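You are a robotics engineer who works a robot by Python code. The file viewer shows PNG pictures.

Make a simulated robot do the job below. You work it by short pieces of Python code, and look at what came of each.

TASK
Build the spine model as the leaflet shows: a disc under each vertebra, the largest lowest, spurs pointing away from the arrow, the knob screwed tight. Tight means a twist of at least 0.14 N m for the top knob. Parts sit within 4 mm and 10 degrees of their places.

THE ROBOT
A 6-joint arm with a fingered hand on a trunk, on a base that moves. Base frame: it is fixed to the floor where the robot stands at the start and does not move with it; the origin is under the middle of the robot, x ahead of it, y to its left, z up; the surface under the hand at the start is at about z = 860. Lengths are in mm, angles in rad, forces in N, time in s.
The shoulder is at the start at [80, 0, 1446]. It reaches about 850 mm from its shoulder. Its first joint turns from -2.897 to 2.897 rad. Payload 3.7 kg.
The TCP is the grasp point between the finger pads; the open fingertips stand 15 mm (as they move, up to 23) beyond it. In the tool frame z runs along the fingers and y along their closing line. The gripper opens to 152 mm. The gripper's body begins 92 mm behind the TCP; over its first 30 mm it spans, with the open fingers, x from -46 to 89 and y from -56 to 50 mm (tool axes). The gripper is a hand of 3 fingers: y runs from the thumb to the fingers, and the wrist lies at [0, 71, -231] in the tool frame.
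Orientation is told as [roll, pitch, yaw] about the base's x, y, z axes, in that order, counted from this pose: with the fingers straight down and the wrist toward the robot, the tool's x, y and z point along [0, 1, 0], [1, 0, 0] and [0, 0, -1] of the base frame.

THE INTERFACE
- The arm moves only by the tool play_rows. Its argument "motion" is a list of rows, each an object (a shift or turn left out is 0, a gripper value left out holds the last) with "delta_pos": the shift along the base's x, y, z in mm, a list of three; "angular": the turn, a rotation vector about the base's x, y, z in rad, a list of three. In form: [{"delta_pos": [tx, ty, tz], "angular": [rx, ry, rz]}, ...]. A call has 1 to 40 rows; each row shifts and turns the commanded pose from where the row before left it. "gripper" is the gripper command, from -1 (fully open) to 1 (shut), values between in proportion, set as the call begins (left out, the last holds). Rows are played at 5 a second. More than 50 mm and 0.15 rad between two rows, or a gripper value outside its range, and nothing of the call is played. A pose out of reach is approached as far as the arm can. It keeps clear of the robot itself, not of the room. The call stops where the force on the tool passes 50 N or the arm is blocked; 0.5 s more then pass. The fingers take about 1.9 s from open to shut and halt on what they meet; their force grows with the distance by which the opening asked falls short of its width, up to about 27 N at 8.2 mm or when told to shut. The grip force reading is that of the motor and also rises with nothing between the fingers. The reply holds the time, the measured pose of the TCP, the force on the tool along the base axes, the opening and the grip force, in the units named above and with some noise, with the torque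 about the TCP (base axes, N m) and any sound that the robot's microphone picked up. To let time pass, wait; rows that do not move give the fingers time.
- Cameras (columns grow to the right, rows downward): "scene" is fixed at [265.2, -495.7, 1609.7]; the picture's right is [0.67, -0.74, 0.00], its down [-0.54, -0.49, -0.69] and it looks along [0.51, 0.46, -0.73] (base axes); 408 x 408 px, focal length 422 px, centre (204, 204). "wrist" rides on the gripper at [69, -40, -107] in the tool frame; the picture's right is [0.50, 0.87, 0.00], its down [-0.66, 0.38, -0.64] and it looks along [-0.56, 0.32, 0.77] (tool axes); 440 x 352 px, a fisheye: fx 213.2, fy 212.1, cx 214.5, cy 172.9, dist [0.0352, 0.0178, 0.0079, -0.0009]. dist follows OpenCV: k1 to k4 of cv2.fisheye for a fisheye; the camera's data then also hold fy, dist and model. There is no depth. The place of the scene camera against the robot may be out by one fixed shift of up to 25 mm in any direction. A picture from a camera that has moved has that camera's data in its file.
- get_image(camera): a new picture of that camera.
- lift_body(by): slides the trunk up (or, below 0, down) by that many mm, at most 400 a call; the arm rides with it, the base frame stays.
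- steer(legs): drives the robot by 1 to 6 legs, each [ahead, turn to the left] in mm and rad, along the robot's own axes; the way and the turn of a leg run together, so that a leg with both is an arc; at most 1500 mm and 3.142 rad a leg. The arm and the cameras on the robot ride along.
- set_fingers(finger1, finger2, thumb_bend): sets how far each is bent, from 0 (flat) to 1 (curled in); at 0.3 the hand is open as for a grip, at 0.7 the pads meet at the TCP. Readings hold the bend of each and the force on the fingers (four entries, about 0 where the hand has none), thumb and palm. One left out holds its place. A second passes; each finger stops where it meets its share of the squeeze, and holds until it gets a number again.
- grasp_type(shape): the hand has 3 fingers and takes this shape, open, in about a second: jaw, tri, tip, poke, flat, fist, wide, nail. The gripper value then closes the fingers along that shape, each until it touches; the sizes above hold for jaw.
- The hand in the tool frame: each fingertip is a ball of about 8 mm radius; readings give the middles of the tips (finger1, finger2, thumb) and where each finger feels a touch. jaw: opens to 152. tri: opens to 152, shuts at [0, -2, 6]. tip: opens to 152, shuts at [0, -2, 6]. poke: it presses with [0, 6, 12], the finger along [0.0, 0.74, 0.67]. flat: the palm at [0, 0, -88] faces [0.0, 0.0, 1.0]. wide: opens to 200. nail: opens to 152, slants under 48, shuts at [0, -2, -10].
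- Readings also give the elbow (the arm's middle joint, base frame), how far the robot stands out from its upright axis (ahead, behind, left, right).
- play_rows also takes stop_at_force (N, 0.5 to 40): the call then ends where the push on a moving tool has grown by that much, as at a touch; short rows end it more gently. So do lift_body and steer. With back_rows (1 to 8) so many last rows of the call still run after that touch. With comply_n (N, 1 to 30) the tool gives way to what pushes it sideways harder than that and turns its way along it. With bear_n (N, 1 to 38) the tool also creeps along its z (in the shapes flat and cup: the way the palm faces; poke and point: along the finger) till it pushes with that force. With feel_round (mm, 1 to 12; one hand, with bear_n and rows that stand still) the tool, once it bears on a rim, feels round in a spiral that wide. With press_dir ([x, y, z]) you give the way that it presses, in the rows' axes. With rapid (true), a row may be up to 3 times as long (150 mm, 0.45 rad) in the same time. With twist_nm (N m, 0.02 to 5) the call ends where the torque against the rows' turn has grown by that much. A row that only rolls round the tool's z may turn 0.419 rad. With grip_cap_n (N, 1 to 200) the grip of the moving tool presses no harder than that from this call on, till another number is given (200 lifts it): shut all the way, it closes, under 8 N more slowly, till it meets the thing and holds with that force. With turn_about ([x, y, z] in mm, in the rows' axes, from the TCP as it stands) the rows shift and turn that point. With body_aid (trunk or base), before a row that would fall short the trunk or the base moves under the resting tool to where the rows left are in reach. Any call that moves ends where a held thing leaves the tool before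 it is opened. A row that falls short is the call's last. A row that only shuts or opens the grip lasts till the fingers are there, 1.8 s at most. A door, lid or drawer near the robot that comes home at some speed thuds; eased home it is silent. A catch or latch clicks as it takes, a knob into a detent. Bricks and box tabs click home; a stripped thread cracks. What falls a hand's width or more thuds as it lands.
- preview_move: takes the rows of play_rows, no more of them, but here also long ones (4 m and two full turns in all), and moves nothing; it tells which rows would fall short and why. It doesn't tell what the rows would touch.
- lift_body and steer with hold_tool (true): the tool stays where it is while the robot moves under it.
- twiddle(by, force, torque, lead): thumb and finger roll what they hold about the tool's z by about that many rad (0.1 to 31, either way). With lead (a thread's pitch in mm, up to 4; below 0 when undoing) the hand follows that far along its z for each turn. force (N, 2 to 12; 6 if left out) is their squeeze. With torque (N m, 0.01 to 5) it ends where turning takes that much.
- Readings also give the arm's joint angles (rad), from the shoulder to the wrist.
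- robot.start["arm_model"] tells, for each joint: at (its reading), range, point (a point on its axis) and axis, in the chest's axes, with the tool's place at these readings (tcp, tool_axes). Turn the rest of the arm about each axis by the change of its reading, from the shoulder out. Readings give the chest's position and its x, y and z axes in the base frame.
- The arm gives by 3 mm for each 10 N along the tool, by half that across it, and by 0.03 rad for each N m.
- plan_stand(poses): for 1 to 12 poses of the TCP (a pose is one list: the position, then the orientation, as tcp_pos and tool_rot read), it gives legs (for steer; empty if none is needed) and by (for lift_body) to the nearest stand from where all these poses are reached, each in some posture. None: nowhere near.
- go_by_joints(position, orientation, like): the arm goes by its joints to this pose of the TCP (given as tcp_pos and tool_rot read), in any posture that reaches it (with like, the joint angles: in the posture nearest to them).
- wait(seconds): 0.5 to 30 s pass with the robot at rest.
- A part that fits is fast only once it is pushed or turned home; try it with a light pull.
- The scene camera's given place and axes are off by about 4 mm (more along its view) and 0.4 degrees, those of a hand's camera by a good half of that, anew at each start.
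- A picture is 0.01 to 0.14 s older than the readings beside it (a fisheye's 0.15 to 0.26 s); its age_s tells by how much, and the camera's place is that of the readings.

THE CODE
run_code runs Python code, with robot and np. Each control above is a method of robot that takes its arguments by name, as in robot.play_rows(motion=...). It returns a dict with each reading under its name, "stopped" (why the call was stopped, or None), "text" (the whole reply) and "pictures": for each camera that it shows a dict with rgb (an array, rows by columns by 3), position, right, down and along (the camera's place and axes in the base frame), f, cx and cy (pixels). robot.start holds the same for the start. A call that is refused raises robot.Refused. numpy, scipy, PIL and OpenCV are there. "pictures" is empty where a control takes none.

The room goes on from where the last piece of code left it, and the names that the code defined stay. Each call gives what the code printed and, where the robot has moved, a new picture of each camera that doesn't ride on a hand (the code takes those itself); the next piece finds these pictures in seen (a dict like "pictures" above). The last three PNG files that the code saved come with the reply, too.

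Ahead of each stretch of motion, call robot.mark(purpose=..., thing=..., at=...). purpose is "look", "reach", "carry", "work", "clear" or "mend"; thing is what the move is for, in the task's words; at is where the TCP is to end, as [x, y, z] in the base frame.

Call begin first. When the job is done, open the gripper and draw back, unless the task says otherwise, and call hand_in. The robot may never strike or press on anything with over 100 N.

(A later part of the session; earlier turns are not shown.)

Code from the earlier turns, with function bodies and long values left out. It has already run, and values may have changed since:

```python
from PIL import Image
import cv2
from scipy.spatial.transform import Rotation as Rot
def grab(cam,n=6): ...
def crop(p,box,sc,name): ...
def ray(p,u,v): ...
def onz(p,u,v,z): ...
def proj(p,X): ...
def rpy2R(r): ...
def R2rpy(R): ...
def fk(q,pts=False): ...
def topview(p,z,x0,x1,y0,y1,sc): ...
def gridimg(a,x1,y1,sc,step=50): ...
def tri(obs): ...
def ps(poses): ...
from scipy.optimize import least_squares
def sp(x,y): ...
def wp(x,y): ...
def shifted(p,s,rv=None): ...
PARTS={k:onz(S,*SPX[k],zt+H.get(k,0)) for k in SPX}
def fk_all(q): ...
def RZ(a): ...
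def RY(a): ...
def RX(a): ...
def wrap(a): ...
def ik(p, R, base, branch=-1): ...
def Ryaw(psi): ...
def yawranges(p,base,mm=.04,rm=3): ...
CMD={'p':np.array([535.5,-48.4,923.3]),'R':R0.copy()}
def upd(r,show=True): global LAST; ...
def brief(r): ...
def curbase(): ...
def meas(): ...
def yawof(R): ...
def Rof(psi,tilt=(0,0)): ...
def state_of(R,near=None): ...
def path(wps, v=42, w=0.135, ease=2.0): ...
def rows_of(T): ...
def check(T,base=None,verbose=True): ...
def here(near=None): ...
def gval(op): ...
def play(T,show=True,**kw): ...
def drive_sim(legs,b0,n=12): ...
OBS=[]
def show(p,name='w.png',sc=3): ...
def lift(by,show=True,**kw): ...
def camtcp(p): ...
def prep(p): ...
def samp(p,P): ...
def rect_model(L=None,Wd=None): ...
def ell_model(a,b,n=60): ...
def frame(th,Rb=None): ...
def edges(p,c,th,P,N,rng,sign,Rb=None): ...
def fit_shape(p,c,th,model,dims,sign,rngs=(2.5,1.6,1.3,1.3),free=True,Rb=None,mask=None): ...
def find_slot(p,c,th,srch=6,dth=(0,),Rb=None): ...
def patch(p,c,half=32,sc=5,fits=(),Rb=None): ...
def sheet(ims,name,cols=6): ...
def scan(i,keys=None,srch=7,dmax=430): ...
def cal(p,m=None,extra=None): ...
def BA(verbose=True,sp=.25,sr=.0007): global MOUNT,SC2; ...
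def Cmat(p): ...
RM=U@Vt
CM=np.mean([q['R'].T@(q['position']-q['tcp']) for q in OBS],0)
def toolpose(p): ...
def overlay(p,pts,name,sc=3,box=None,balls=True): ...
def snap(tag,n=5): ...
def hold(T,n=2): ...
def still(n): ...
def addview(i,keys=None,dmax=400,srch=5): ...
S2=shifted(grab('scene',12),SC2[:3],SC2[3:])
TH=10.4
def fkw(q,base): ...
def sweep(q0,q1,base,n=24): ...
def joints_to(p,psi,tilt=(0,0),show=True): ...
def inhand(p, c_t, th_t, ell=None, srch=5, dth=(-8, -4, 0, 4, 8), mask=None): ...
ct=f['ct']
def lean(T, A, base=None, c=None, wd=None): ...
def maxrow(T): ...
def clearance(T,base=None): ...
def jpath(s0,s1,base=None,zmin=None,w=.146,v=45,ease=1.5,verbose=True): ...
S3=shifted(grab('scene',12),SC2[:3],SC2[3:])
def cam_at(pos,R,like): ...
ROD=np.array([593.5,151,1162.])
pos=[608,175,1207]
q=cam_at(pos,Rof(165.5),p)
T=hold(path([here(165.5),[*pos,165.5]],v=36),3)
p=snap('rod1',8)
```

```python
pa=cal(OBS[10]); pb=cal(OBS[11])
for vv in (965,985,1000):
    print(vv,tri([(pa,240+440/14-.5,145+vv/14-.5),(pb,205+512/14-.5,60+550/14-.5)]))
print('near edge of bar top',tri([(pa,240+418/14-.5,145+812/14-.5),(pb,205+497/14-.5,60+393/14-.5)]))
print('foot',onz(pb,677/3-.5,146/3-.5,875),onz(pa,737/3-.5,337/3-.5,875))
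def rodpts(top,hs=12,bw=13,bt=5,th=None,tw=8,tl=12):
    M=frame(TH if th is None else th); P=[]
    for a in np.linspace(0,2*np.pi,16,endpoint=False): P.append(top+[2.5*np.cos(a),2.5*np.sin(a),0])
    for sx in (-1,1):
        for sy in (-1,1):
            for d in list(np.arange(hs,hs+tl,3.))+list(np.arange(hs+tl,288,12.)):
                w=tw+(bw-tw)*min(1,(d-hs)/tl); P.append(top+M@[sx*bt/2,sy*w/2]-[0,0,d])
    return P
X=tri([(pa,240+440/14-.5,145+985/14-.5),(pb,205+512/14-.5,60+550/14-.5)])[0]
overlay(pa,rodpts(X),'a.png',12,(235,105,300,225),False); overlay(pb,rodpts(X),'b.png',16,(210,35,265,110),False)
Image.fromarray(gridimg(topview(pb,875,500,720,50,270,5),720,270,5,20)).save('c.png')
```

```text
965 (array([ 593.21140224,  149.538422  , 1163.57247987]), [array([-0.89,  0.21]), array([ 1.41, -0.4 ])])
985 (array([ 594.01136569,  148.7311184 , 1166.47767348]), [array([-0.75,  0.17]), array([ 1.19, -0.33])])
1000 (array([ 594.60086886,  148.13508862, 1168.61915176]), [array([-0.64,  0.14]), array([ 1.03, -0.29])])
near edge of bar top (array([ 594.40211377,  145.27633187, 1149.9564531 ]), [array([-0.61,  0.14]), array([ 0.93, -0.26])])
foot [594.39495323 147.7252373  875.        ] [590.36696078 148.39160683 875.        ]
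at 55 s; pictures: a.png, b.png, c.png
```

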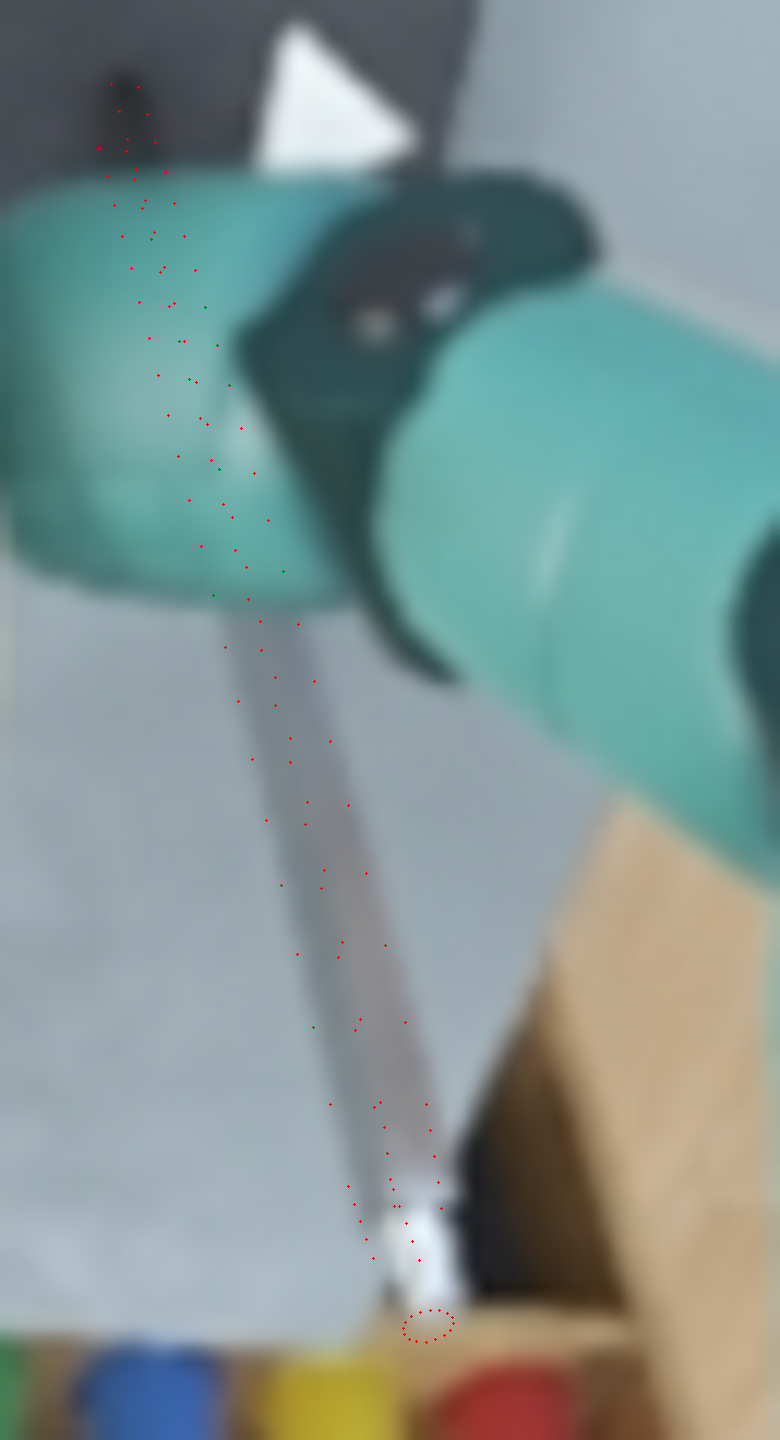

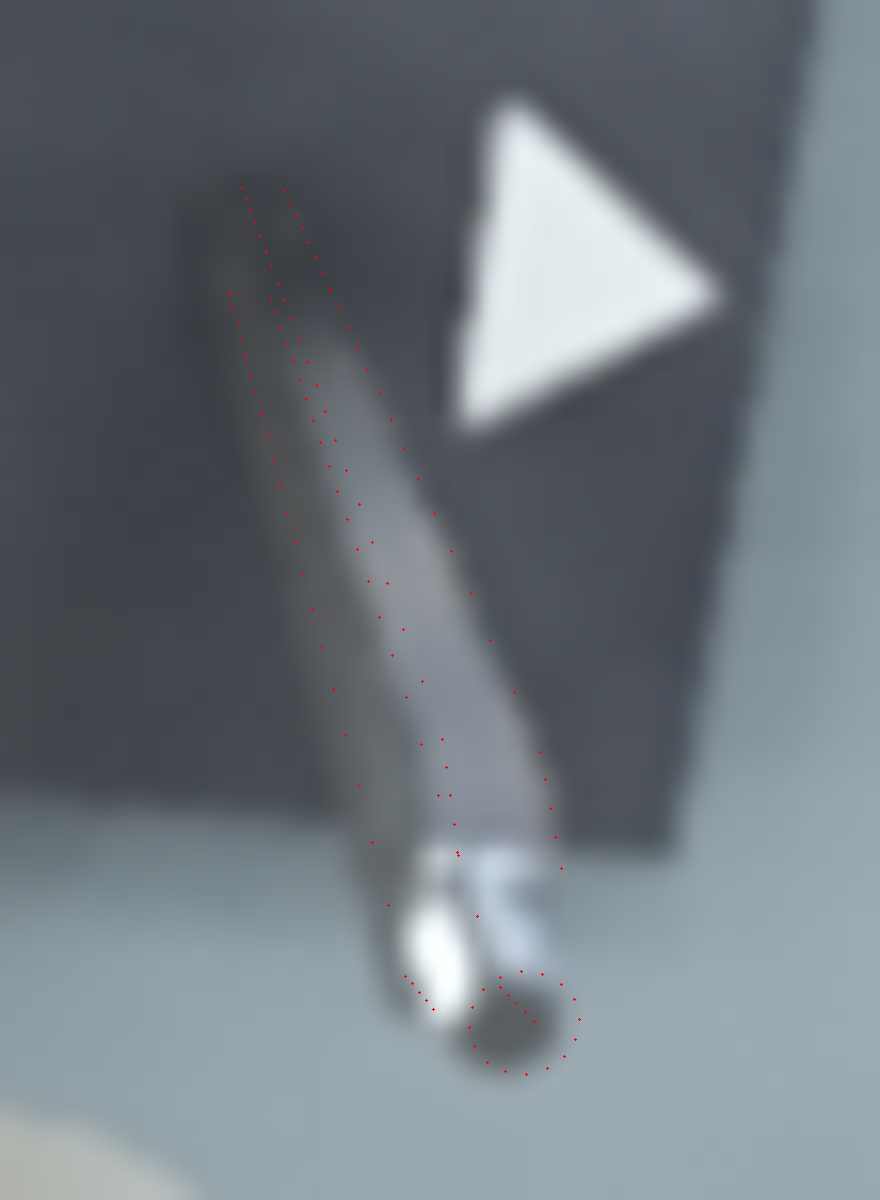

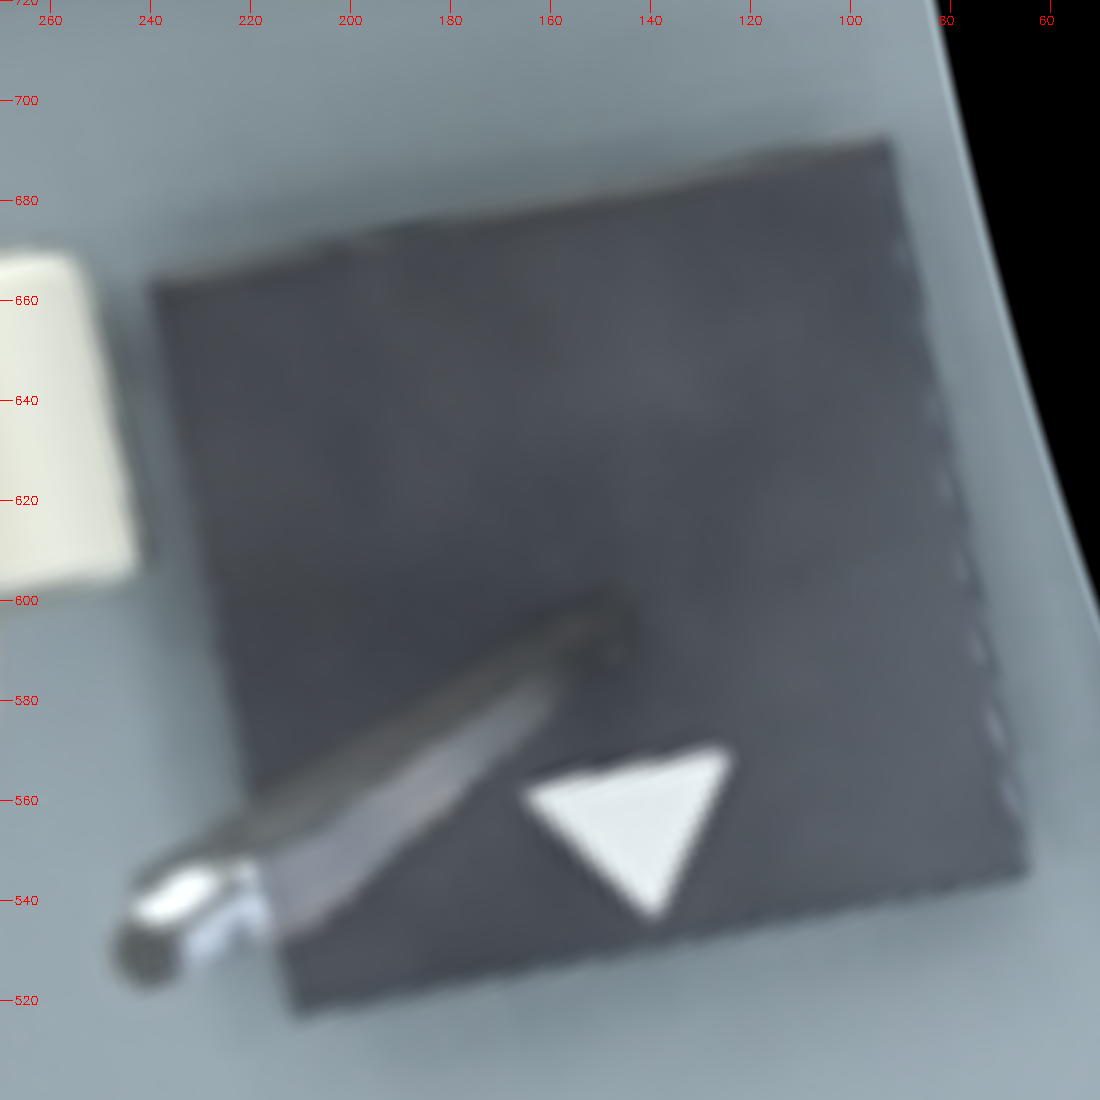

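```python
TH=11.0
def bottom_fit(p,c,th,dims,h,Rb,arc=None,rng=2.0):
    # outline of the lower rim on the camera's side; returns offsets along normals
    P,N=ell_model(*dims,n=72); M=frame(th,Rb); up=(np.eye(3) if Rb is None else Rb)[:,2]
    v=p['position']-c; v-=up*(v@up); v/=np.linalg.norm(v); dd=(N@M.T)@v
    ang=np.degrees(np.arctan2(P[:,1]/dims[0],P[:,0]/dims[1]))%360
    sel=dd>.05
    if arc: sel&=(ang>=arc[0])&(ang<=arc[1])
    off,gm,ok=edges(p,c-up*h,th,P[sel],N[sel],rng,0,Rb)
    return ang[sel],off,gm
for i in (7,8,9,10,11):
    q=cal(OBS[i]); t,R=toolpose(q)
    if i==7: f=find_slot(q,PARTS['sac'],89,3); Rb=None; th=89.
    else: f,e,Rb=inhand(q,ct,-155,(24.9,17.15)); th=-154.7
    a,o,g=bottom_fit(q,f['c'],th,(24.9,17.15),33,Rb,(195,262),3)
    print(i,a.round(0),o.round(1),g.round(0),sep='\n   ')
q=cal(OBS[11]); f,e,Rb=inhand(q,ct,-155,(24.9,17.15)); M=frame(-154.7,Rb); P,_=ell_model(24.9,17.15)
overlay(q,list(f['c']+P@M.T)+list(f['c']+P@M.T-Rb[:,2]*33),'a.png',10,(150,80,260,210),False)
q=cal(OBS[7]); f=find_slot(q,PARTS['sac'],89,3); M=frame(89)
overlay(q,list(f['c']+P@M.T)+list(f['c']+P@M.T-[0,0,33]),'b.png',10,(150,80,260,210),False)
```

```text
7
   [200. 205. 210. 215. 220. 225. 230. 235. 240. 245. 250. 255. 260.]
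   [-0.1 -2.1 -1.9 -2.   0.4  0.4  0.4  0.3  0.2  0.3  0.1  0.   0.1]
   [15. 15. 14. 13. 21. 26. 26. 30. 31. 37. 43. 36. 29.]
   slot [-3.23 -4.28 -8.24] th -153.9 [13.95  6.19] q 0.89
   ell [-3.32 -4.18 -8.24] th -154.7 [24.9  17.14] q 0.71
8
   [200. 205. 210. 215. 220. 225. 230. 235. 240. 245. 250. 255. 260.]
   [ 1.1  0.7  0.8  0.5  0.4  0.3  0.2  0.  -0.1 -0.3 -0.4 -0.5 -0.4]
   [50. 50. 42. 33. 40. 41. 45. 38. 31. 30. 29. 22. 25.]
   slot [-3.67 -4.82 -8.24] th -155.6 [13.87  6.11] q 0.84
   ell [-3.2  -4.73 -8.24] th -155.2 [25.16 17.26] q 0.63
9
   [200. 205. 210. 215. 220. 225. 230. 235. 240. 245. 250. 255. 260.]
   [ 0.9  1.3  1.   1.1  1.1  1.   0.9  0.6  0.6  0.7  0.6  0.4 -0.2]
   [52. 70. 19. 14. 14. 13. 13. 16. 16. 18. 20. 15. 14.]
   slot [-3.63 -4.47 -8.24] th -155.2 [13.91  6.08] q 0.95
   ell [-3.45 -4.5  -8.24] th -153.6 [24.97 17.26] q 0.62
10
   [200. 205. 210. 215. 220. 225. 230. 235. 240. 245. 250. 255. 260.]
   [0.8 1.3 1.3 1.2 1.2 1.1 1.  1.  0.7 0.7 0.7 0.7 0.5]
   [ 88.  95. 115. 137. 133. 138. 135. 146. 144. 135. 128. 126. 119.]
   slot [-3.71 -4.48 -8.24] th -155.4 [13.97  6.06] q 0.92
   ell [-3.54 -4.49 -8.24] th -154.0 [25.01 17.2 ] q 0.66
11
   [200. 205. 210. 215. 220. 225. 230. 235. 240. 245. 250. 255. 260.]
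   [0.8 2.  0.8 1.1 1.  1.  0.9 0.8 0.7 0.7 0.5 0.6 0.4]
   [78. 54.  8. 15. 24. 27. 30. 36. 32. 31. 30. 27. 27.]
   slot [-3.71 -4.48 -8.24] th -155.4 [13.97  6.06] q 0.92
   ell [-3.54 -4.49 -8.24] th -154.0 [25.01 17.2 ] q 0.66
at 55 s; pictures: a.png, b.png
```

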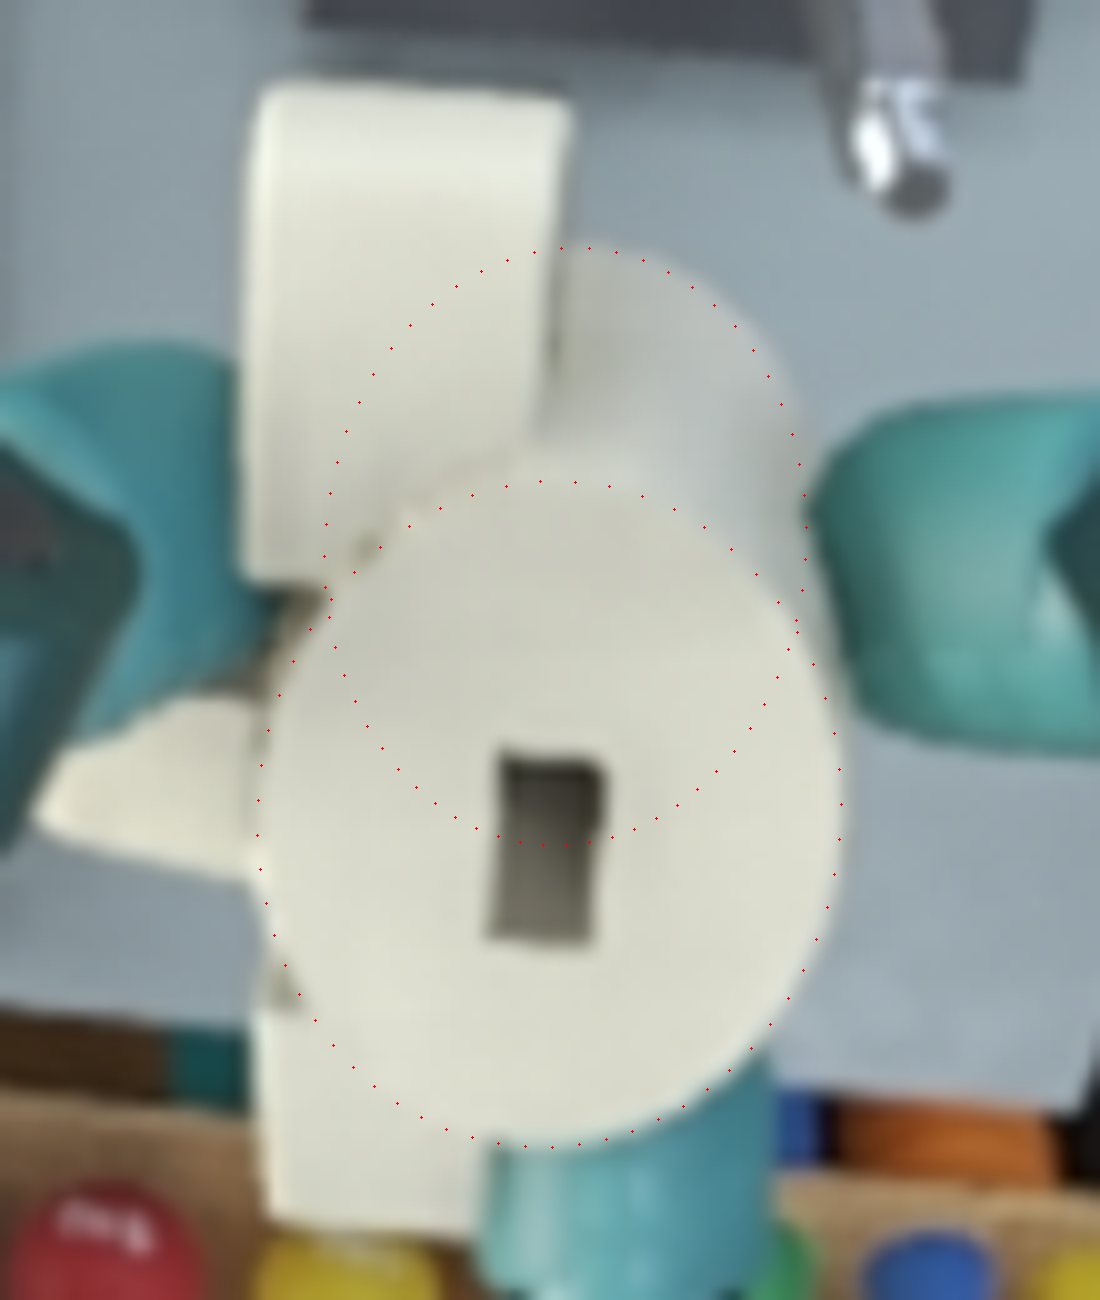

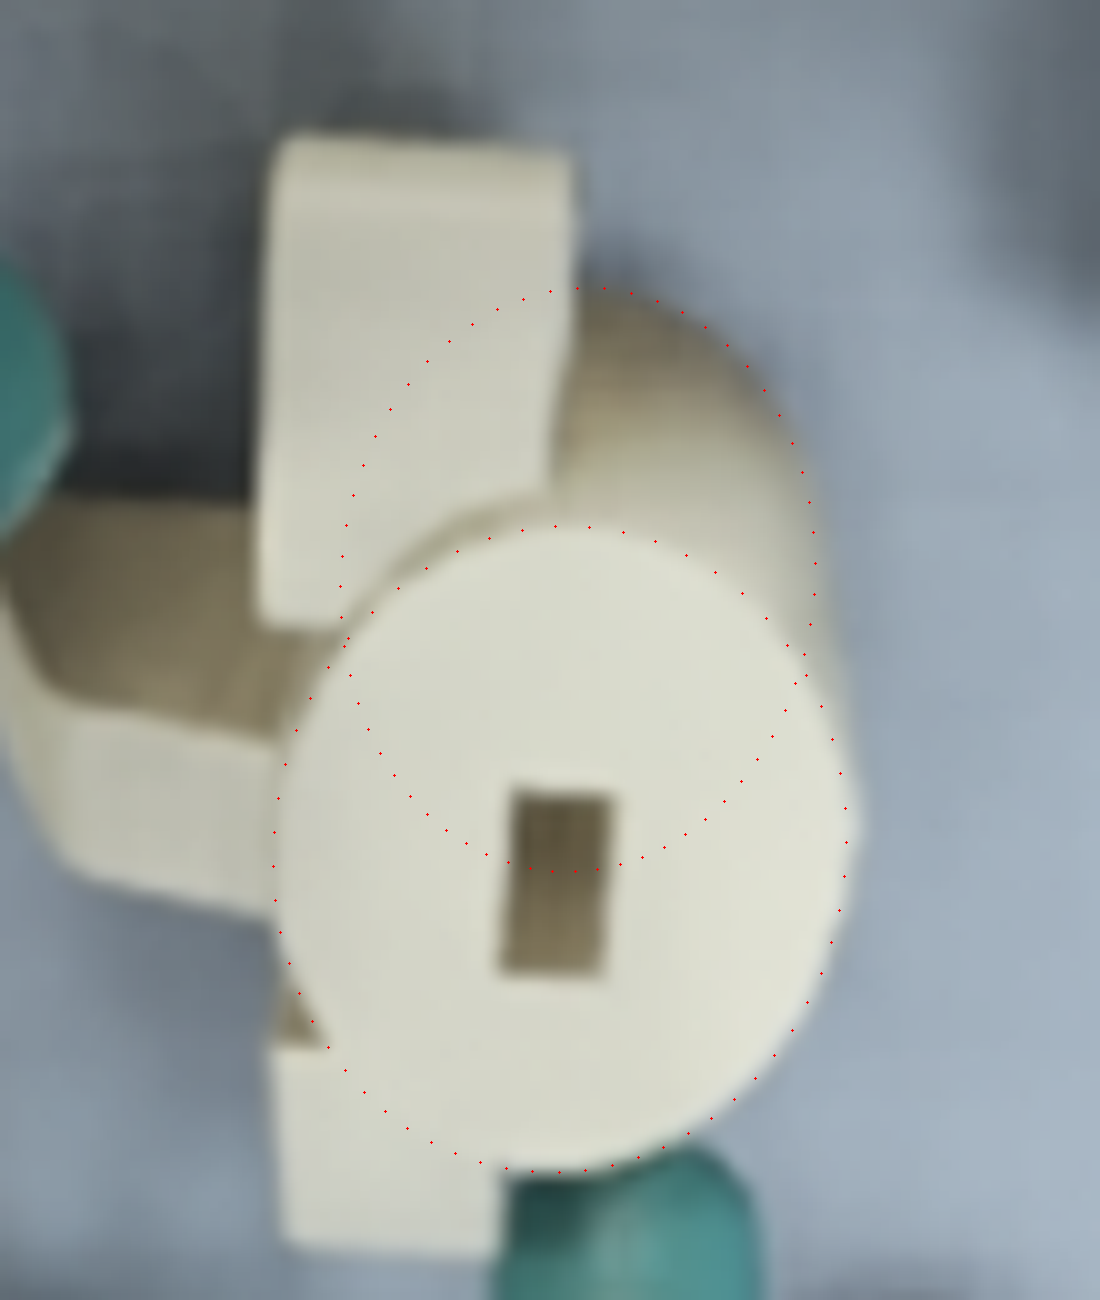

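```python
ROD=np.array([594.3,149.9,1164.])
def solve_pose(ct,th_t,ax_t,zb,h,off=(0,0),dyaw=0,near=200,th=None):
    # tool pose that puts the part's bore upright over the rod with its underside at zb
    ax=np.array(ax_t,float); ax/=np.linalg.norm(ax)
    psi=(TH if th is None else th)+dyaw-th_t; R=Rof(psi); a=R@ax; v=np.cross(a,[0,0,-1.]); s=np.linalg.norm(v)
    R=Rot.from_rotvec(v/max(s,1e-12)*np.arcsin(s)).as_matrix()@R
    pos=np.array([ROD[0]+off[0],ROD[1]+off[1],zb])-R@(ct+ax*h)
    return np.r_[pos,state_of(R,near)]
def actual(p,near=None):
    t,R=toolpose(p); return np.r_[t,state_of(R,here(near)[0] if near is not None else None)]
def bottom_now(p,ct,ax_t,h):
    t,R=toolpose(p); ax=np.array(ax_t,float); ax/=np.linalg.norm(ax); b=t+R@(ct+ax*h); d=frame(TH).T@(b-ROD); a=frame(TH).T@(R@ax)
    print('   underside: back %.2f left %.2f above tip %.1f | bore leans back %.2f left %.2f deg'%(d[0],d[1],b[2]-ROD[2],*np.degrees(a))); return d
HP=dict(ct=np.array([-3.62,-4.48,-8.24]),th=-154.7,ax=[.0075,.0158,1],h=33)
p=cal(OBS[11]); want=solve_pose(HP['ct'],HP['th'],HP['ax'],ROD[2]+6,33,near=165); print(want.round(2))
err=here(165)-actual(p,165); print(err.round(2)); err[:3]*=.5
T=hold(path([here(165),want+err],v=14,w=.05),3); check(T)
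robot.mark(purpose='carry',thing='sacrum',at=[float(x) for x in want[:3]])
r=play(T); p=snap('rod2',8); bottom_now(p,HP['ct'],HP['ax'],33); overlay(p,rodpts(ROD,hs=14),'a.png',9,(160,20,290,150),False)
Image.fromarray(gridimg(topview(p,875,500,720,50,270,5),720,270,5,20)).save('c.png')
```

```text
[ 5.89210e+02  1.47530e+02  1.19466e+03  1.65700e+02  1.90000e-01
 -9.80000e-01]
[ 8.7000e-01 -1.2400e+00  3.9000e-01 -3.6036e+02 -0.0000e+00  2.5000e-01]
rows 131 joint margin -0.321 reach margin -18.1 max step 6.24 q end [-0.96  0.87  0.    1.39 -0.75 -1.95 -2.18] elbow end [ 417.  -36. 1286.] min elbow z 1257
Traceback (most recent call last):
  File "code36", line 20, in <module>
    r=play(T); p=snap('rod2',8); bottom_now(p,HP['ct'],HP['ax'],33); overlay(p,rodpts(ROD,hs=14),'a.png',9,(160,20,290,150),False)
  File "code11", line 53, in play
    rows=rows_of(T); r=robot.play_rows(motion=rows,**kw); upd(r,show)
                       ~~~~~~~~~~~~~~~^^^^^^^^^^^^^^^^^^
Refused: the rows must be a list of 1 to 40 entries
at 55 s; pictures: none, as the robot has not moved
```

```python
def actual(p,near=None):
    t,R=toolpose(p); return np.r_[t,state_of(R,near)]
def play(T,show=True,mmin=0.0,**kw):
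    m,rm,j=check(T,verbose=False)
    assert m>mmin and rm>1.0 and j<.5,('path check',m,rm,j)
    rows=rows_of(T); r=robot.play_rows(motion=rows,**kw); upd(r,show)
    if r['stopped'] is None and 'bear_n' not in kw and 'comply_n' not in kw: CMD['p']=T[-1][:3].copy(); CMD['R']=Rof(T[-1][3],T[-1][4:6])
    else: CMD['p'],CMD['R']=meas()
    return r
err=here(165)-actual(p,165); print(err.round(2)); err[:3]*=.5
T=hold(path([here(165),want+err],v=14,w=.05),3); check(T)
r=play(T); p=snap('rod2',8); bottom_now(p,HP['ct'],HP['ax'],33); overlay(p,rodpts(ROD,hs=14),'a.png',9,(160,20,290,150),False)
Image.fromarray(gridimg(topview(p,875,500,720,50,270,5),720,270,5,20)).save('c.png')
```

```text
[ 0.87 -1.24  0.39 -0.36 -0.    0.25]
rows 8 joint margin 0.056 reach margin 62.1 max step 0.08 q end [-0.96  0.87  0.    1.39 -0.75 -1.95 -2.18] elbow end [ 417.  -36. 1286.] min elbow z 1286
t 57.2 tcp [591.3, 148.6, 1193.2] rot [ -0.3   0.8 165.8] F [0.2, 0.1, -0.9] w 41.9 gf 11.9 ff [8.9, 9.7, 0.0, 0.1, 12.1, 0.0] chest [209.8, -300.7, 1478.2] STOP: None
   | mean force: [0.25, 0.05, -0.65] / touch: [[14.0, 7.3, 4.8], [-22.2, 11.6, 5.4], [1.0, -27.4, 4.9]] / joints allow a turn about the tool's z of: [0.175, -1.047]
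  snap 12 rod2 tool [ 590.1  148.9 1194. ] [165.84   0.23  -1.01] cmd [ 589.6  146.9 1194.9] [165.34   0.19  -0.73]
   underside: back 1.12 left 1.19 above tip 5.4 | bore leans back 0.03 left 0.03 deg
at 57 s; pictures: scene, a.png, c.png
```

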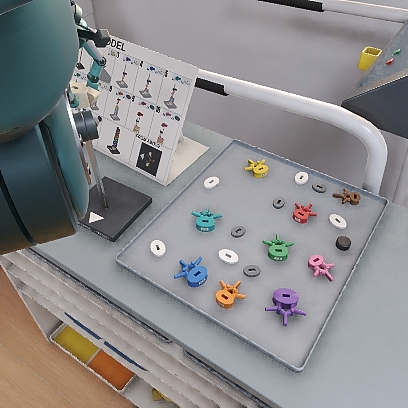

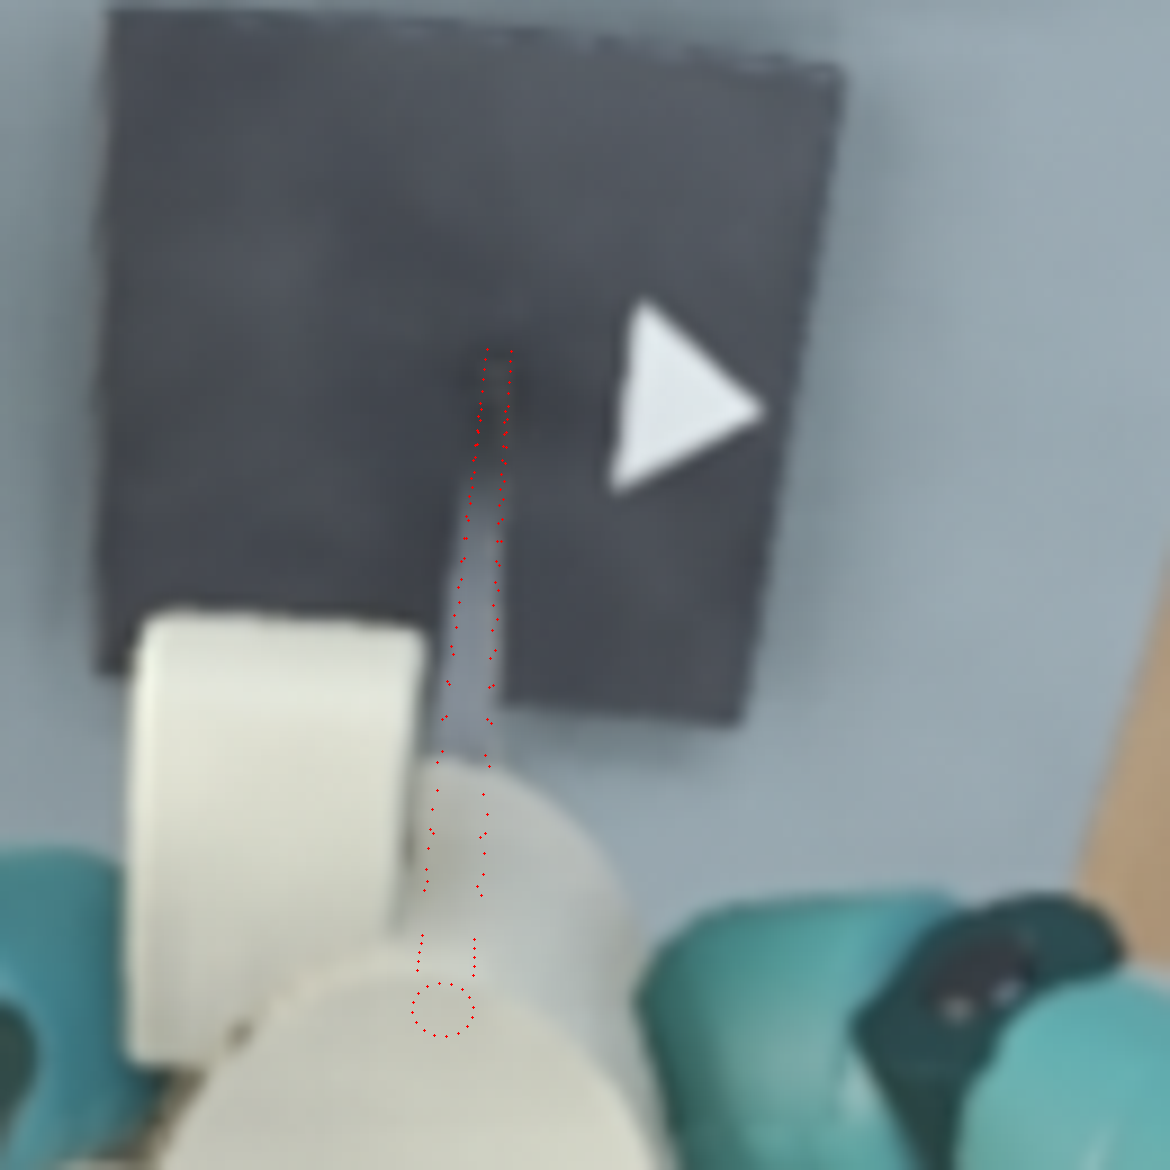

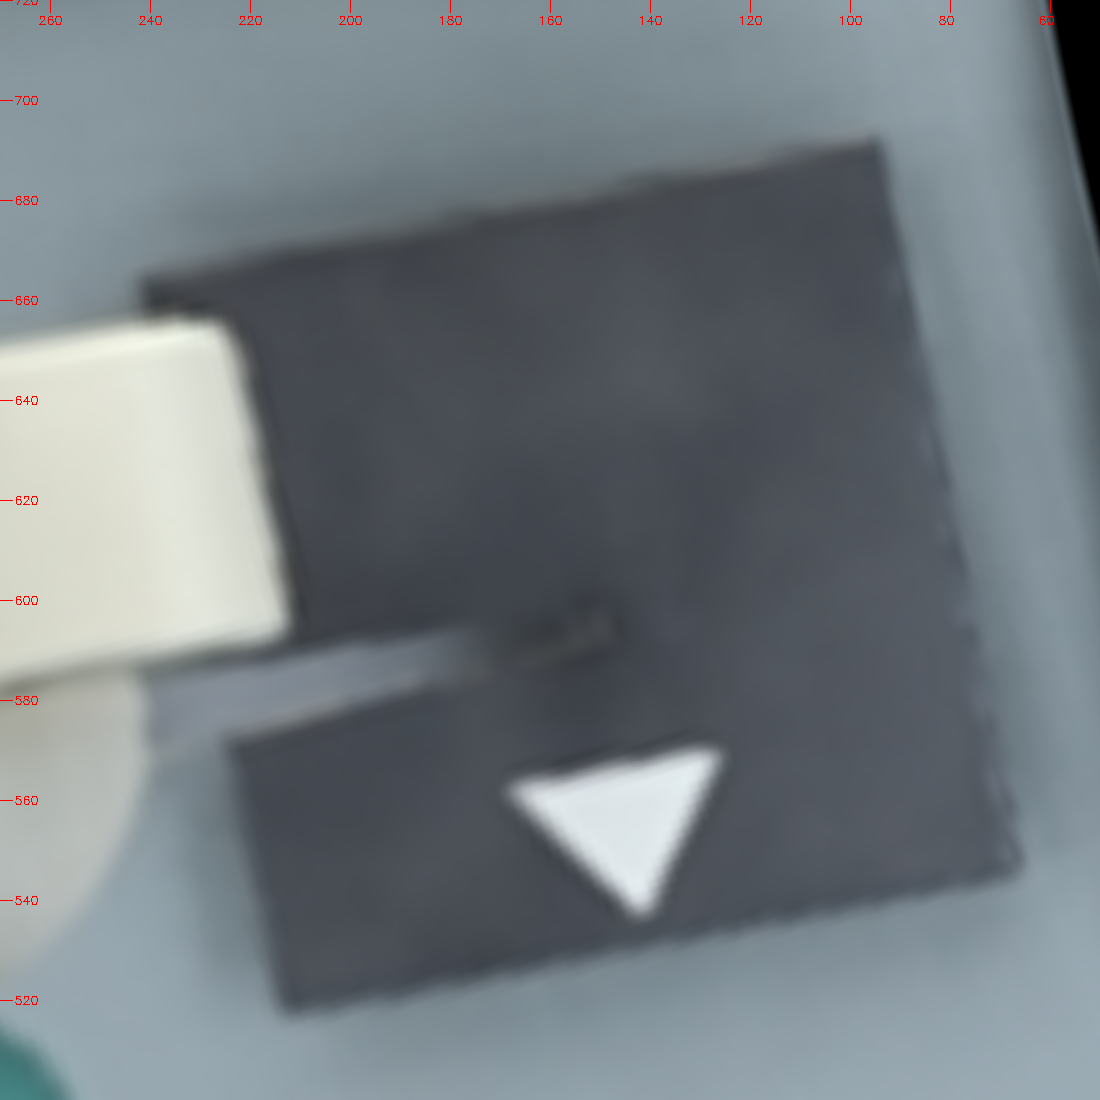

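```python
def gray(p): return np.clip(p['rgb'].mean(-1),0,255).astype(np.float32)
def handmask(p):
    a=p['rgb']; r,g,b=a[...,0],a[...,1],a[...,2]
    m=np.zeros(a.shape[:2],np.uint8)
    for poly in ([(45,290),(55,130),(130,118),(172,85),(210,85),(235,112),(290,115),(345,135),(372,290),(440,352),(0,352)],):
        pass
    for poly in ([(42,300),(55,135),(128,120),(170,85),(212,85),(236,115),(290,116),(345,135),(374,300),(400,352),(20,352)],):
        cv2.fillPoly(m,[np.array(poly)],1)
    for poly in ([(112,195),(170,175),(172,208),(194,210),(192,278),(124,278)],[(238,165),(275,172),(295,190),(297,278),(235,278)]):
        cv2.fillPoly(m,[np.array(poly)],0)
    yy,xx=np.mgrid[:352,:440]; m[np.hypot(xx-214.5,yy-172.9)>235]=1
    return m
def match(pa,pb,mask=None,win=15):
    ga,gb=[cv2.resize(gray(q),None,fx=2,fy=2,interpolation=cv2.INTER_CUBIC).clip(0,255).astype(np.uint8) for q in (pa,pb)]
    m=cv2.resize((1-handmask(pa) if mask is None else mask)*255,None,fx=2,fy=2,interpolation=cv2.INTER_NEAREST); m=cv2.erode(m,np.ones((15,15),np.uint8))
    c=cv2.goodFeaturesToTrack(ga,400,.01,10,mask=m,blockSize=7)
    d,st,er=cv2.calcOpticalFlowPyrLK(ga,gb,c,None,winSize=(2*win+1,)*2,maxLevel=3)
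    c2,st2,_=cv2.calcOpticalFlowPyrLK(gb,ga,d,None,winSize=(2*win+1,)*2,maxLevel=3)
    ok=(st[:,0]>0)&(st2[:,0]>0)&(np.linalg.norm(c2-c,axis=-1)[:,0]<.3)&(er[:,0]<8)
    return (c[ok,0]+.5)/2-.5,(d[ok,0]+.5)/2-.5
pa,pb=cal(OBS[11]),cal(OBS[12]); A,B=match(pa,pb,win=9); print(len(A))
ra=np.array([ray(pa,*a) for a in A]); rb=np.array([ray(pb,*b) for b in B]); bl=pb['position']-pa['position']; print(bl)
def epi(x):
    r2=Rot.from_rotvec(x[:3]).apply(rb); n=np.cross(ra,bl+x[3:]); n/=np.linalg.norm(n,axis=1)[:,None]
    return np.r_[(n*r2).sum(1)*213/.15,x[:3]/.005,x[3:]/1.5]
print('raw',np.median(np.abs(epi(np.zeros(6))[:-6]))*.15)
r=least_squares(epi,np.zeros(6),loss='cauchy',x_scale=[.001]*3+[1]*3); print(r.x.round(4),np.median(np.abs(r.fun[:-6]))*.15,np.sqrt(np.diag(np.linalg.inv(r.jac.T@r.jac))).round(4))
for a,b in zip(A,B):
    X,e=tri([(pa,*a),(pb,*b)])
    if a[1]<95 and 170<a[0]<275: print(a.round(1),X.round(0),e[0])
for q in OBS[10:13]:
    rd=q['rd']; pp,RR=fk(np.array(rd['joint angles'])); Ax=np.array(rd['chest axes']).T
    print((np.array(rd['chest position'])+Ax@pp).round(1),state_of(Ax@RR).round(2),actual(cal(q)).round(2),q['tcp'],state_of(q['R']).round(2))
```

```text
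190
[-18.50105439 -27.80004666 -12.61286126]
raw 0.37555605810642145
[-1.3000e-03 -4.0000e-04  4.0000e-04  4.2890e-01 -6.2880e-01  1.0002e+00] 0.08838816075181859 [5.0000e-04 3.0000e-04 3.0000e-04 9.8500e-01 1.5348e+00 6.8910e-01]
[252.8  52.8] [546. 137. 904.] [0.12 0.13]
[241.8  42.2] [571. 126. 900.] [0.2  0.21]
[239.2  60.2] [564. 159. 900.] [0.13 0.13]
[250.8  87.2] [525. 204. 901.] [0.19 0.19]
[183.8   8.2] [688.  94. 890.] [0.18 0.19]
[262.8  16.8] [548.  67. 888.] [0.14 0.16]
[239.8  47.2] [571. 135. 902.] [0.23 0.23]
[ 691.7   55.7 1211.4] [ 1.6575e+02  7.0000e-02 -2.1000e-01] [ 6.88980e+02  5.51700e+01  1.21145e+03  1.65800e+02  1.00000e-02
 -1.80000e-01] [ 691.8   55.9 1210.5] [ 1.6581e+02 -1.0000e-02 -6.0000e-02]
[ 608.5  175.7 1206.1] [ 1.6568e+02 -2.0000e-02 -1.4000e-01] [ 6.07130e+02  1.76240e+02  1.20661e+03  1.65860e+02  0.00000e+00
 -2.50000e-01] [ 609.   175.3 1205.8] [ 1.6581e+02 -1.0000e-02 -6.0000e-02]
[ 591.4  147.6 1194.1] [ 1.6574e+02  6.0000e-02 -8.1000e-01] [ 5.90070e+02  1.48880e+02  1.19403e+03  1.65840e+02  2.30000e-01
 -1.01000e+00] [ 591.3  148.6 1193.2] [ 1.6582e+02  8.0000e-02 -8.5000e-01]
at 57 s; pictures: none, as the robot has not moved
```

```python
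from scipy.ndimage import gaussian_filter1d
def bar_profile(p,zs,face=-6.5,across=0):
    M=frame(TH); s=np.arange(-9,9.01,.1); out=[]
    for z in zs:
        P=np.array([ROD[0],ROD[1],z])+(np.outer(s,M[:,0])+face*M[:,1] if across==0 else np.outer(s*1.5,M[:,1])+face*M[:,0])
        I=samp(p,P).mean(-1); g=gaussian_filter1d(I,2,order=1); ss=s if across==0 else s*1.5
        def pk(G):
            i=G.argmax(); w=np.clip(G-.6*G[i],0,None)*(np.abs(ss-ss[i])<1.8); return (w*ss).sum()/w.sum(),G[i]*10
        a,ga=pk(g); b,gb=pk(-g); out.append((z,a,b,(a+b)/2,abs(b-a),ga,gb))
    return np.array(out)
np.set_printoptions(suppress=True,linewidth=160)
print(bar_profile(p,np.arange(990,1100,10)).round(2))
print(bar_profile(cal(OBS[11]),np.arange(1050,1150,12)).round(2))
f,e,Rb=inhand(p,HP['ct'],-155,(24.9,17.15))
```

```text
[[ 990.      5.81   -2.18    1.81    7.99    0.64    1.41]
 [1000.     -3.89    3.56   -0.16    7.46    1.41    1.58]
 [1010.     -3.87    4.25    0.19    8.12    4.65    5.85]
 [1020.     -3.38    3.98    0.3     7.36    6.33   11.05]
 [1030.     -2.91    3.71    0.4     6.62   10.13   17.55]
 [1040.     -2.71    3.48    0.38    6.18   18.96   22.21]
 [1050.     -2.78    3.29    0.26    6.07   23.32   22.83]
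 [1060.     -2.85    3.77    0.46    6.62   25.66   23.41]
 [1070.     -2.91    3.63    0.36    6.54   27.48   31.04]
 [1080.     -3.15    3.39    0.12    6.53   32.82   36.09]
 [1090.      5.63    3.12    4.37    2.52   53.2    32.67]]
[[1050.     -3.36    2.9    -0.23    6.26   14.64   13.89]
 [1062.     -3.41    2.99   -0.21    6.4    16.49   17.7 ]
 [1074.     -2.99    2.8    -0.1     5.79   24.08   16.81]
 [1086.     -3.4     3.1    -0.15    6.49   30.03   25.73]
 [1098.     -3.12    2.99   -0.07    6.11   33.44   25.49]
 [1110.     -3.12    2.79   -0.17    5.92   31.46   25.78]
 [1122.     -3.25    3.24   -0.      6.49   29.29   20.21]
 [1134.     -3.62    2.56   -0.53    6.18   32.97   17.8 ]
 [1146.     -3.24    2.96   -0.14    6.2    34.63   22.09]]
   slot [-3.72 -4.51 -8.24] th -155.8 [13.98  6.15] q 0.92
   ell [-3.67 -4.4  -8.24] th -154.3 [24.73 17.24] q 0.72
at 57 s; pictures: none, as the robot has not moved
```

```python
def steps(ds,near=None):
    s=here(near); T=[s]
    for d in ds:
        s=s.copy(); s[:len(d)]+=d; T.append(s)
    return np.array(T)
def bl(b,l): return (frame(TH)@[b,l])[:2]
c=bl(-.8,.3)
T=hold(steps([[*c,-1.5]]+[[0,0,-1.4]]*9,165),2)
robot.mark(purpose='carry',thing='sacrum',at=[589,148,1095])
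r=play(T,stop_at_force=2.0); print(r['ft_torque']); p=snap('sac_in1'); bottom_now(p,HP['ct'],HP['ax'],33); print(bar_profile(p,np.arange(1030,1075,10))[:,3].round(2)); f,e,Rb=inhand(p,HP['ct'],-155,(24.9,17.15))
```

```text
t 60.1 tcp [590.4, 147.7, 1180.4] rot [ -0.3   0.8 165.8] F [0.7, 0.4, -0.2] w 42.2 gf 12.4 ff [9.3, 9.6, 0.1, 0.0, 12.1, 0.0] chest [209.7, -300.7, 1478.2] STOP: None
   | mean force: [-0.35, 0.14, -0.83] / touch: [[14.1, 7.1, 4.1], [-22.3, 11.2, 5.8], [-0.1, -26.5, 5.0]] / joints allow a turn about the tool's z of: [0.175, -1.047]
[0.0, 0.03, 0.02]
  snap 13 sac_in1 tool [ 589.7  148.3 1180.5] [165.9    0.05  -1.07] cmd [ 588.8  147.1 1180.8] [165.34   0.19  -0.73]
   underside: back 0.67 left 0.61 above tip -8.2 | bore leans back 0.06 left -0.16 deg
[0.89 0.8  0.77 0.88 4.63]
   slot [-3.73 -4.54 -8.24] th -155.9 [14.    6.14] q 0.92
   ell [-3.71 -4.42 -8.24] th -154.7 [24.8  17.24] q 0.70
at 60 s; pictures: scene
```

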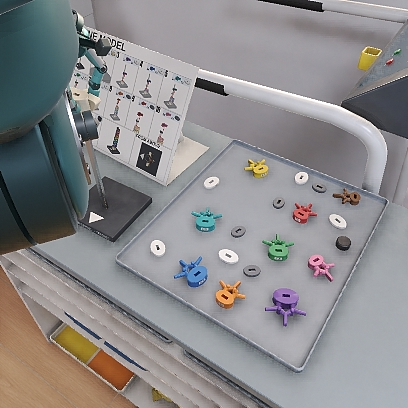

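```python
T=hold(steps([[0,0,-2.5]]*8+[[0,0,-4]]*4,165),2)
r=play(T,stop_at_force=2.5); print(r['ft_torque']); p=snap('sac_in2'); bottom_now(p,HP['ct'],HP['ax'],33); print(bar_profile(p,np.arange(1000,1045,10))[:,3].round(2))
overlay(p,rodpts(ROD,hs=14)[:16],'a.png',9,(160,80,290,210),False)
```

```text
t 63.4 tcp [589.2, 147.7, 1143.4] rot [ -0.3   0.8 165.8] F [0.7, -1.2, -1.0] w 41.7 gf 12.3 ff [9.3, 8.6, 0.0, 0.1, 12.9, 0.0] chest [209.7, -300.8, 1478.2] STOP: None
   | mean force: [-0.38, -0.19, -1.02] / touch: [[13.7, 7.0, 5.5], [-22.2, 11.1, 6.4], [-0.5, -27.5, 4.6]] / joints allow a turn about the tool's z of: [0.349, -1.047]
[0.01, 0.0, -0.02]
  snap 14 sac_in2 tool [ 589.8  147.9 1144.6] [165.73   0.16  -0.87] cmd [ 588.8  147.1 1144.8] [165.34   0.19  -0.73]
   underside: back 0.57 left 0.24 above tip -44.1 | bore leans back -0.11 left -0.01 deg
[0.75 0.99 0.79 0.49 3.69]
at 63 s; pictures: scene, a.png
```

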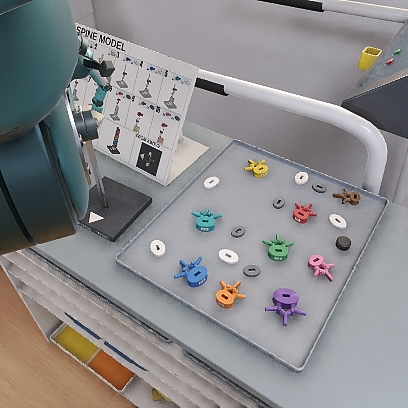

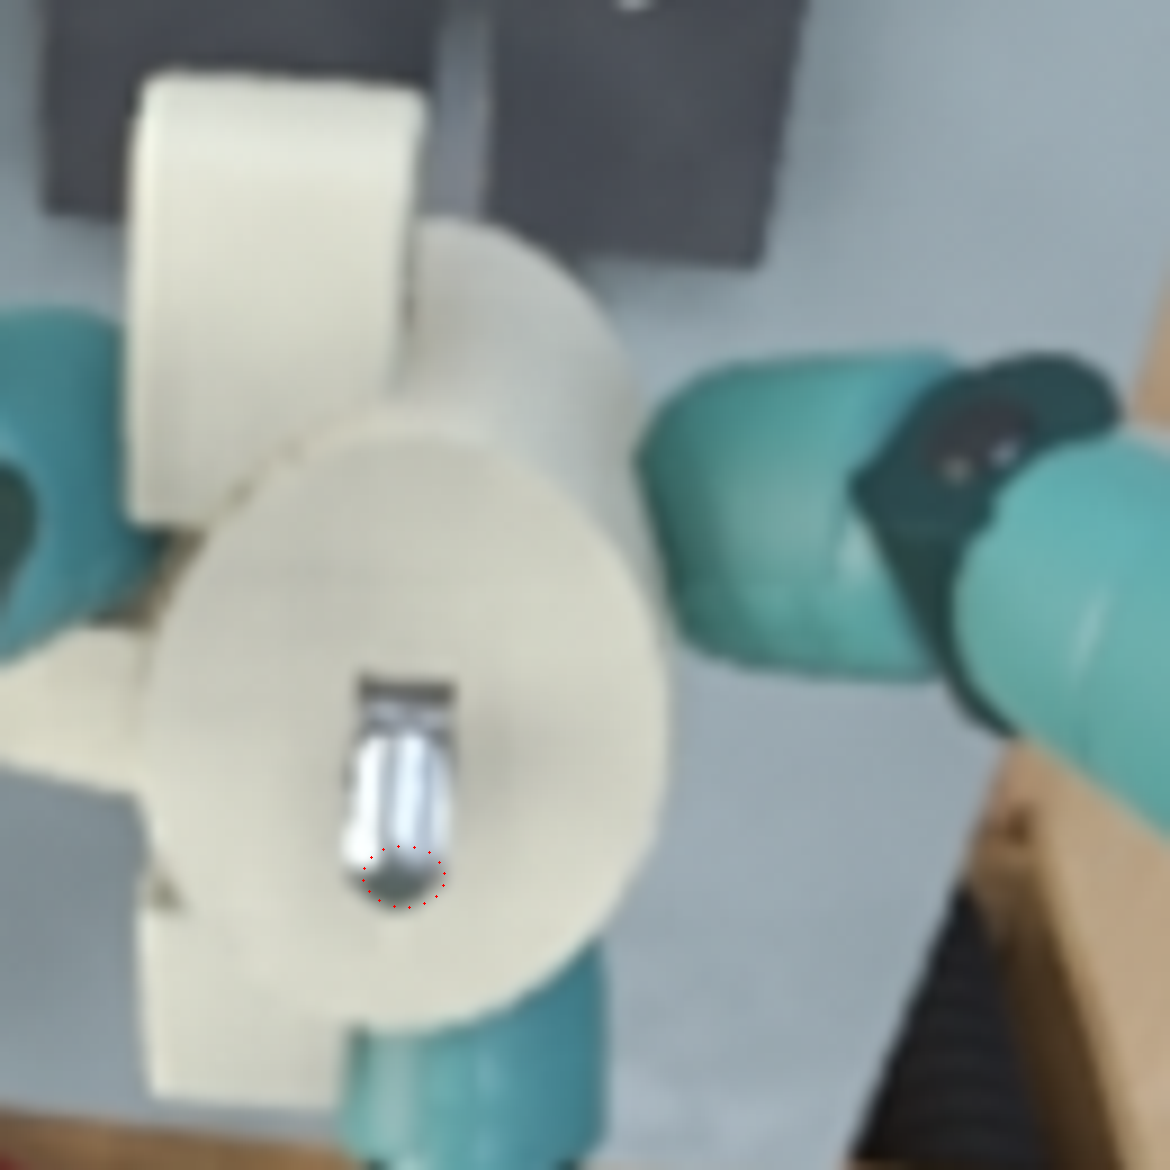

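```python
T=hold(steps([[0,0,-5]]*11+[[0,0,-3]],165),2)
r=play(T,stop_at_force=3); print(r['ft_torque']); p=snap('sac_in3'); bottom_now(p,HP['ct'],HP['ax'],33); show(p,'a.png')
if r['stopped'] is None:
    robot.mark(purpose='clear',thing='sacrum',at=[589,148,1190])
    r=play(still(3),gripper=gval(70)); p=snap('sac_rel'); show(p,'b.png')
```

```text
t 66.7 tcp [591.3, 147.8, 1085.4] rot [ -0.3   0.8 165.8] F [-0.3, -0.3, -0.8] w 42.2 gf 12.2 ff [9.0, 9.0, 0.1, 0.0, 14.3, 0.1] chest [209.6, -300.9, 1478.2] STOP: None
   | mean force: [-0.77, 0.3, -0.74] / touch: [[14.7, 7.0, 5.0], [-21.5, 11.0, 6.1], [-0.5, -26.8, 5.1]] / joints allow a turn about the tool's z of: [0.698, -1.047]
[0.01, 0.03, 0.03]
  snap 15 sac_in3 tool [ 587.3  147.7 1085.9] [165.79   0.18  -0.91] cmd [ 588.8  147.1 1086.8] [165.34   0.19  -0.73]
   underside: back -1.83 left 0.53 above tip -102.8 | bore leans back -0.08 left -0.00 deg
t 68.5 tcp [591.4, 147.9, 1085.7] rot [ -0.3   0.9 165.8] F [0.2, 0.0, 0.0] w 69.5 gf 0.0 ff [0.0, 0.0, 0.1, 0.0, 0.0, 0.0] chest [209.6, -300.9, 1478.2] STOP: None
   | mean force: [-0.11, 0.0, -0.25] / joints allow a turn about the tool's z of: [0.698, -1.047] / heard: thud
  snap 16 sac_rel tool [ 587.4  147.8 1086.2] [165.78   0.19  -0.95] cmd [ 588.8  147.1 1086.8] [165.34   0.19  -0.73]
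at 69 s; pictures: scene, a.png, b.png
```

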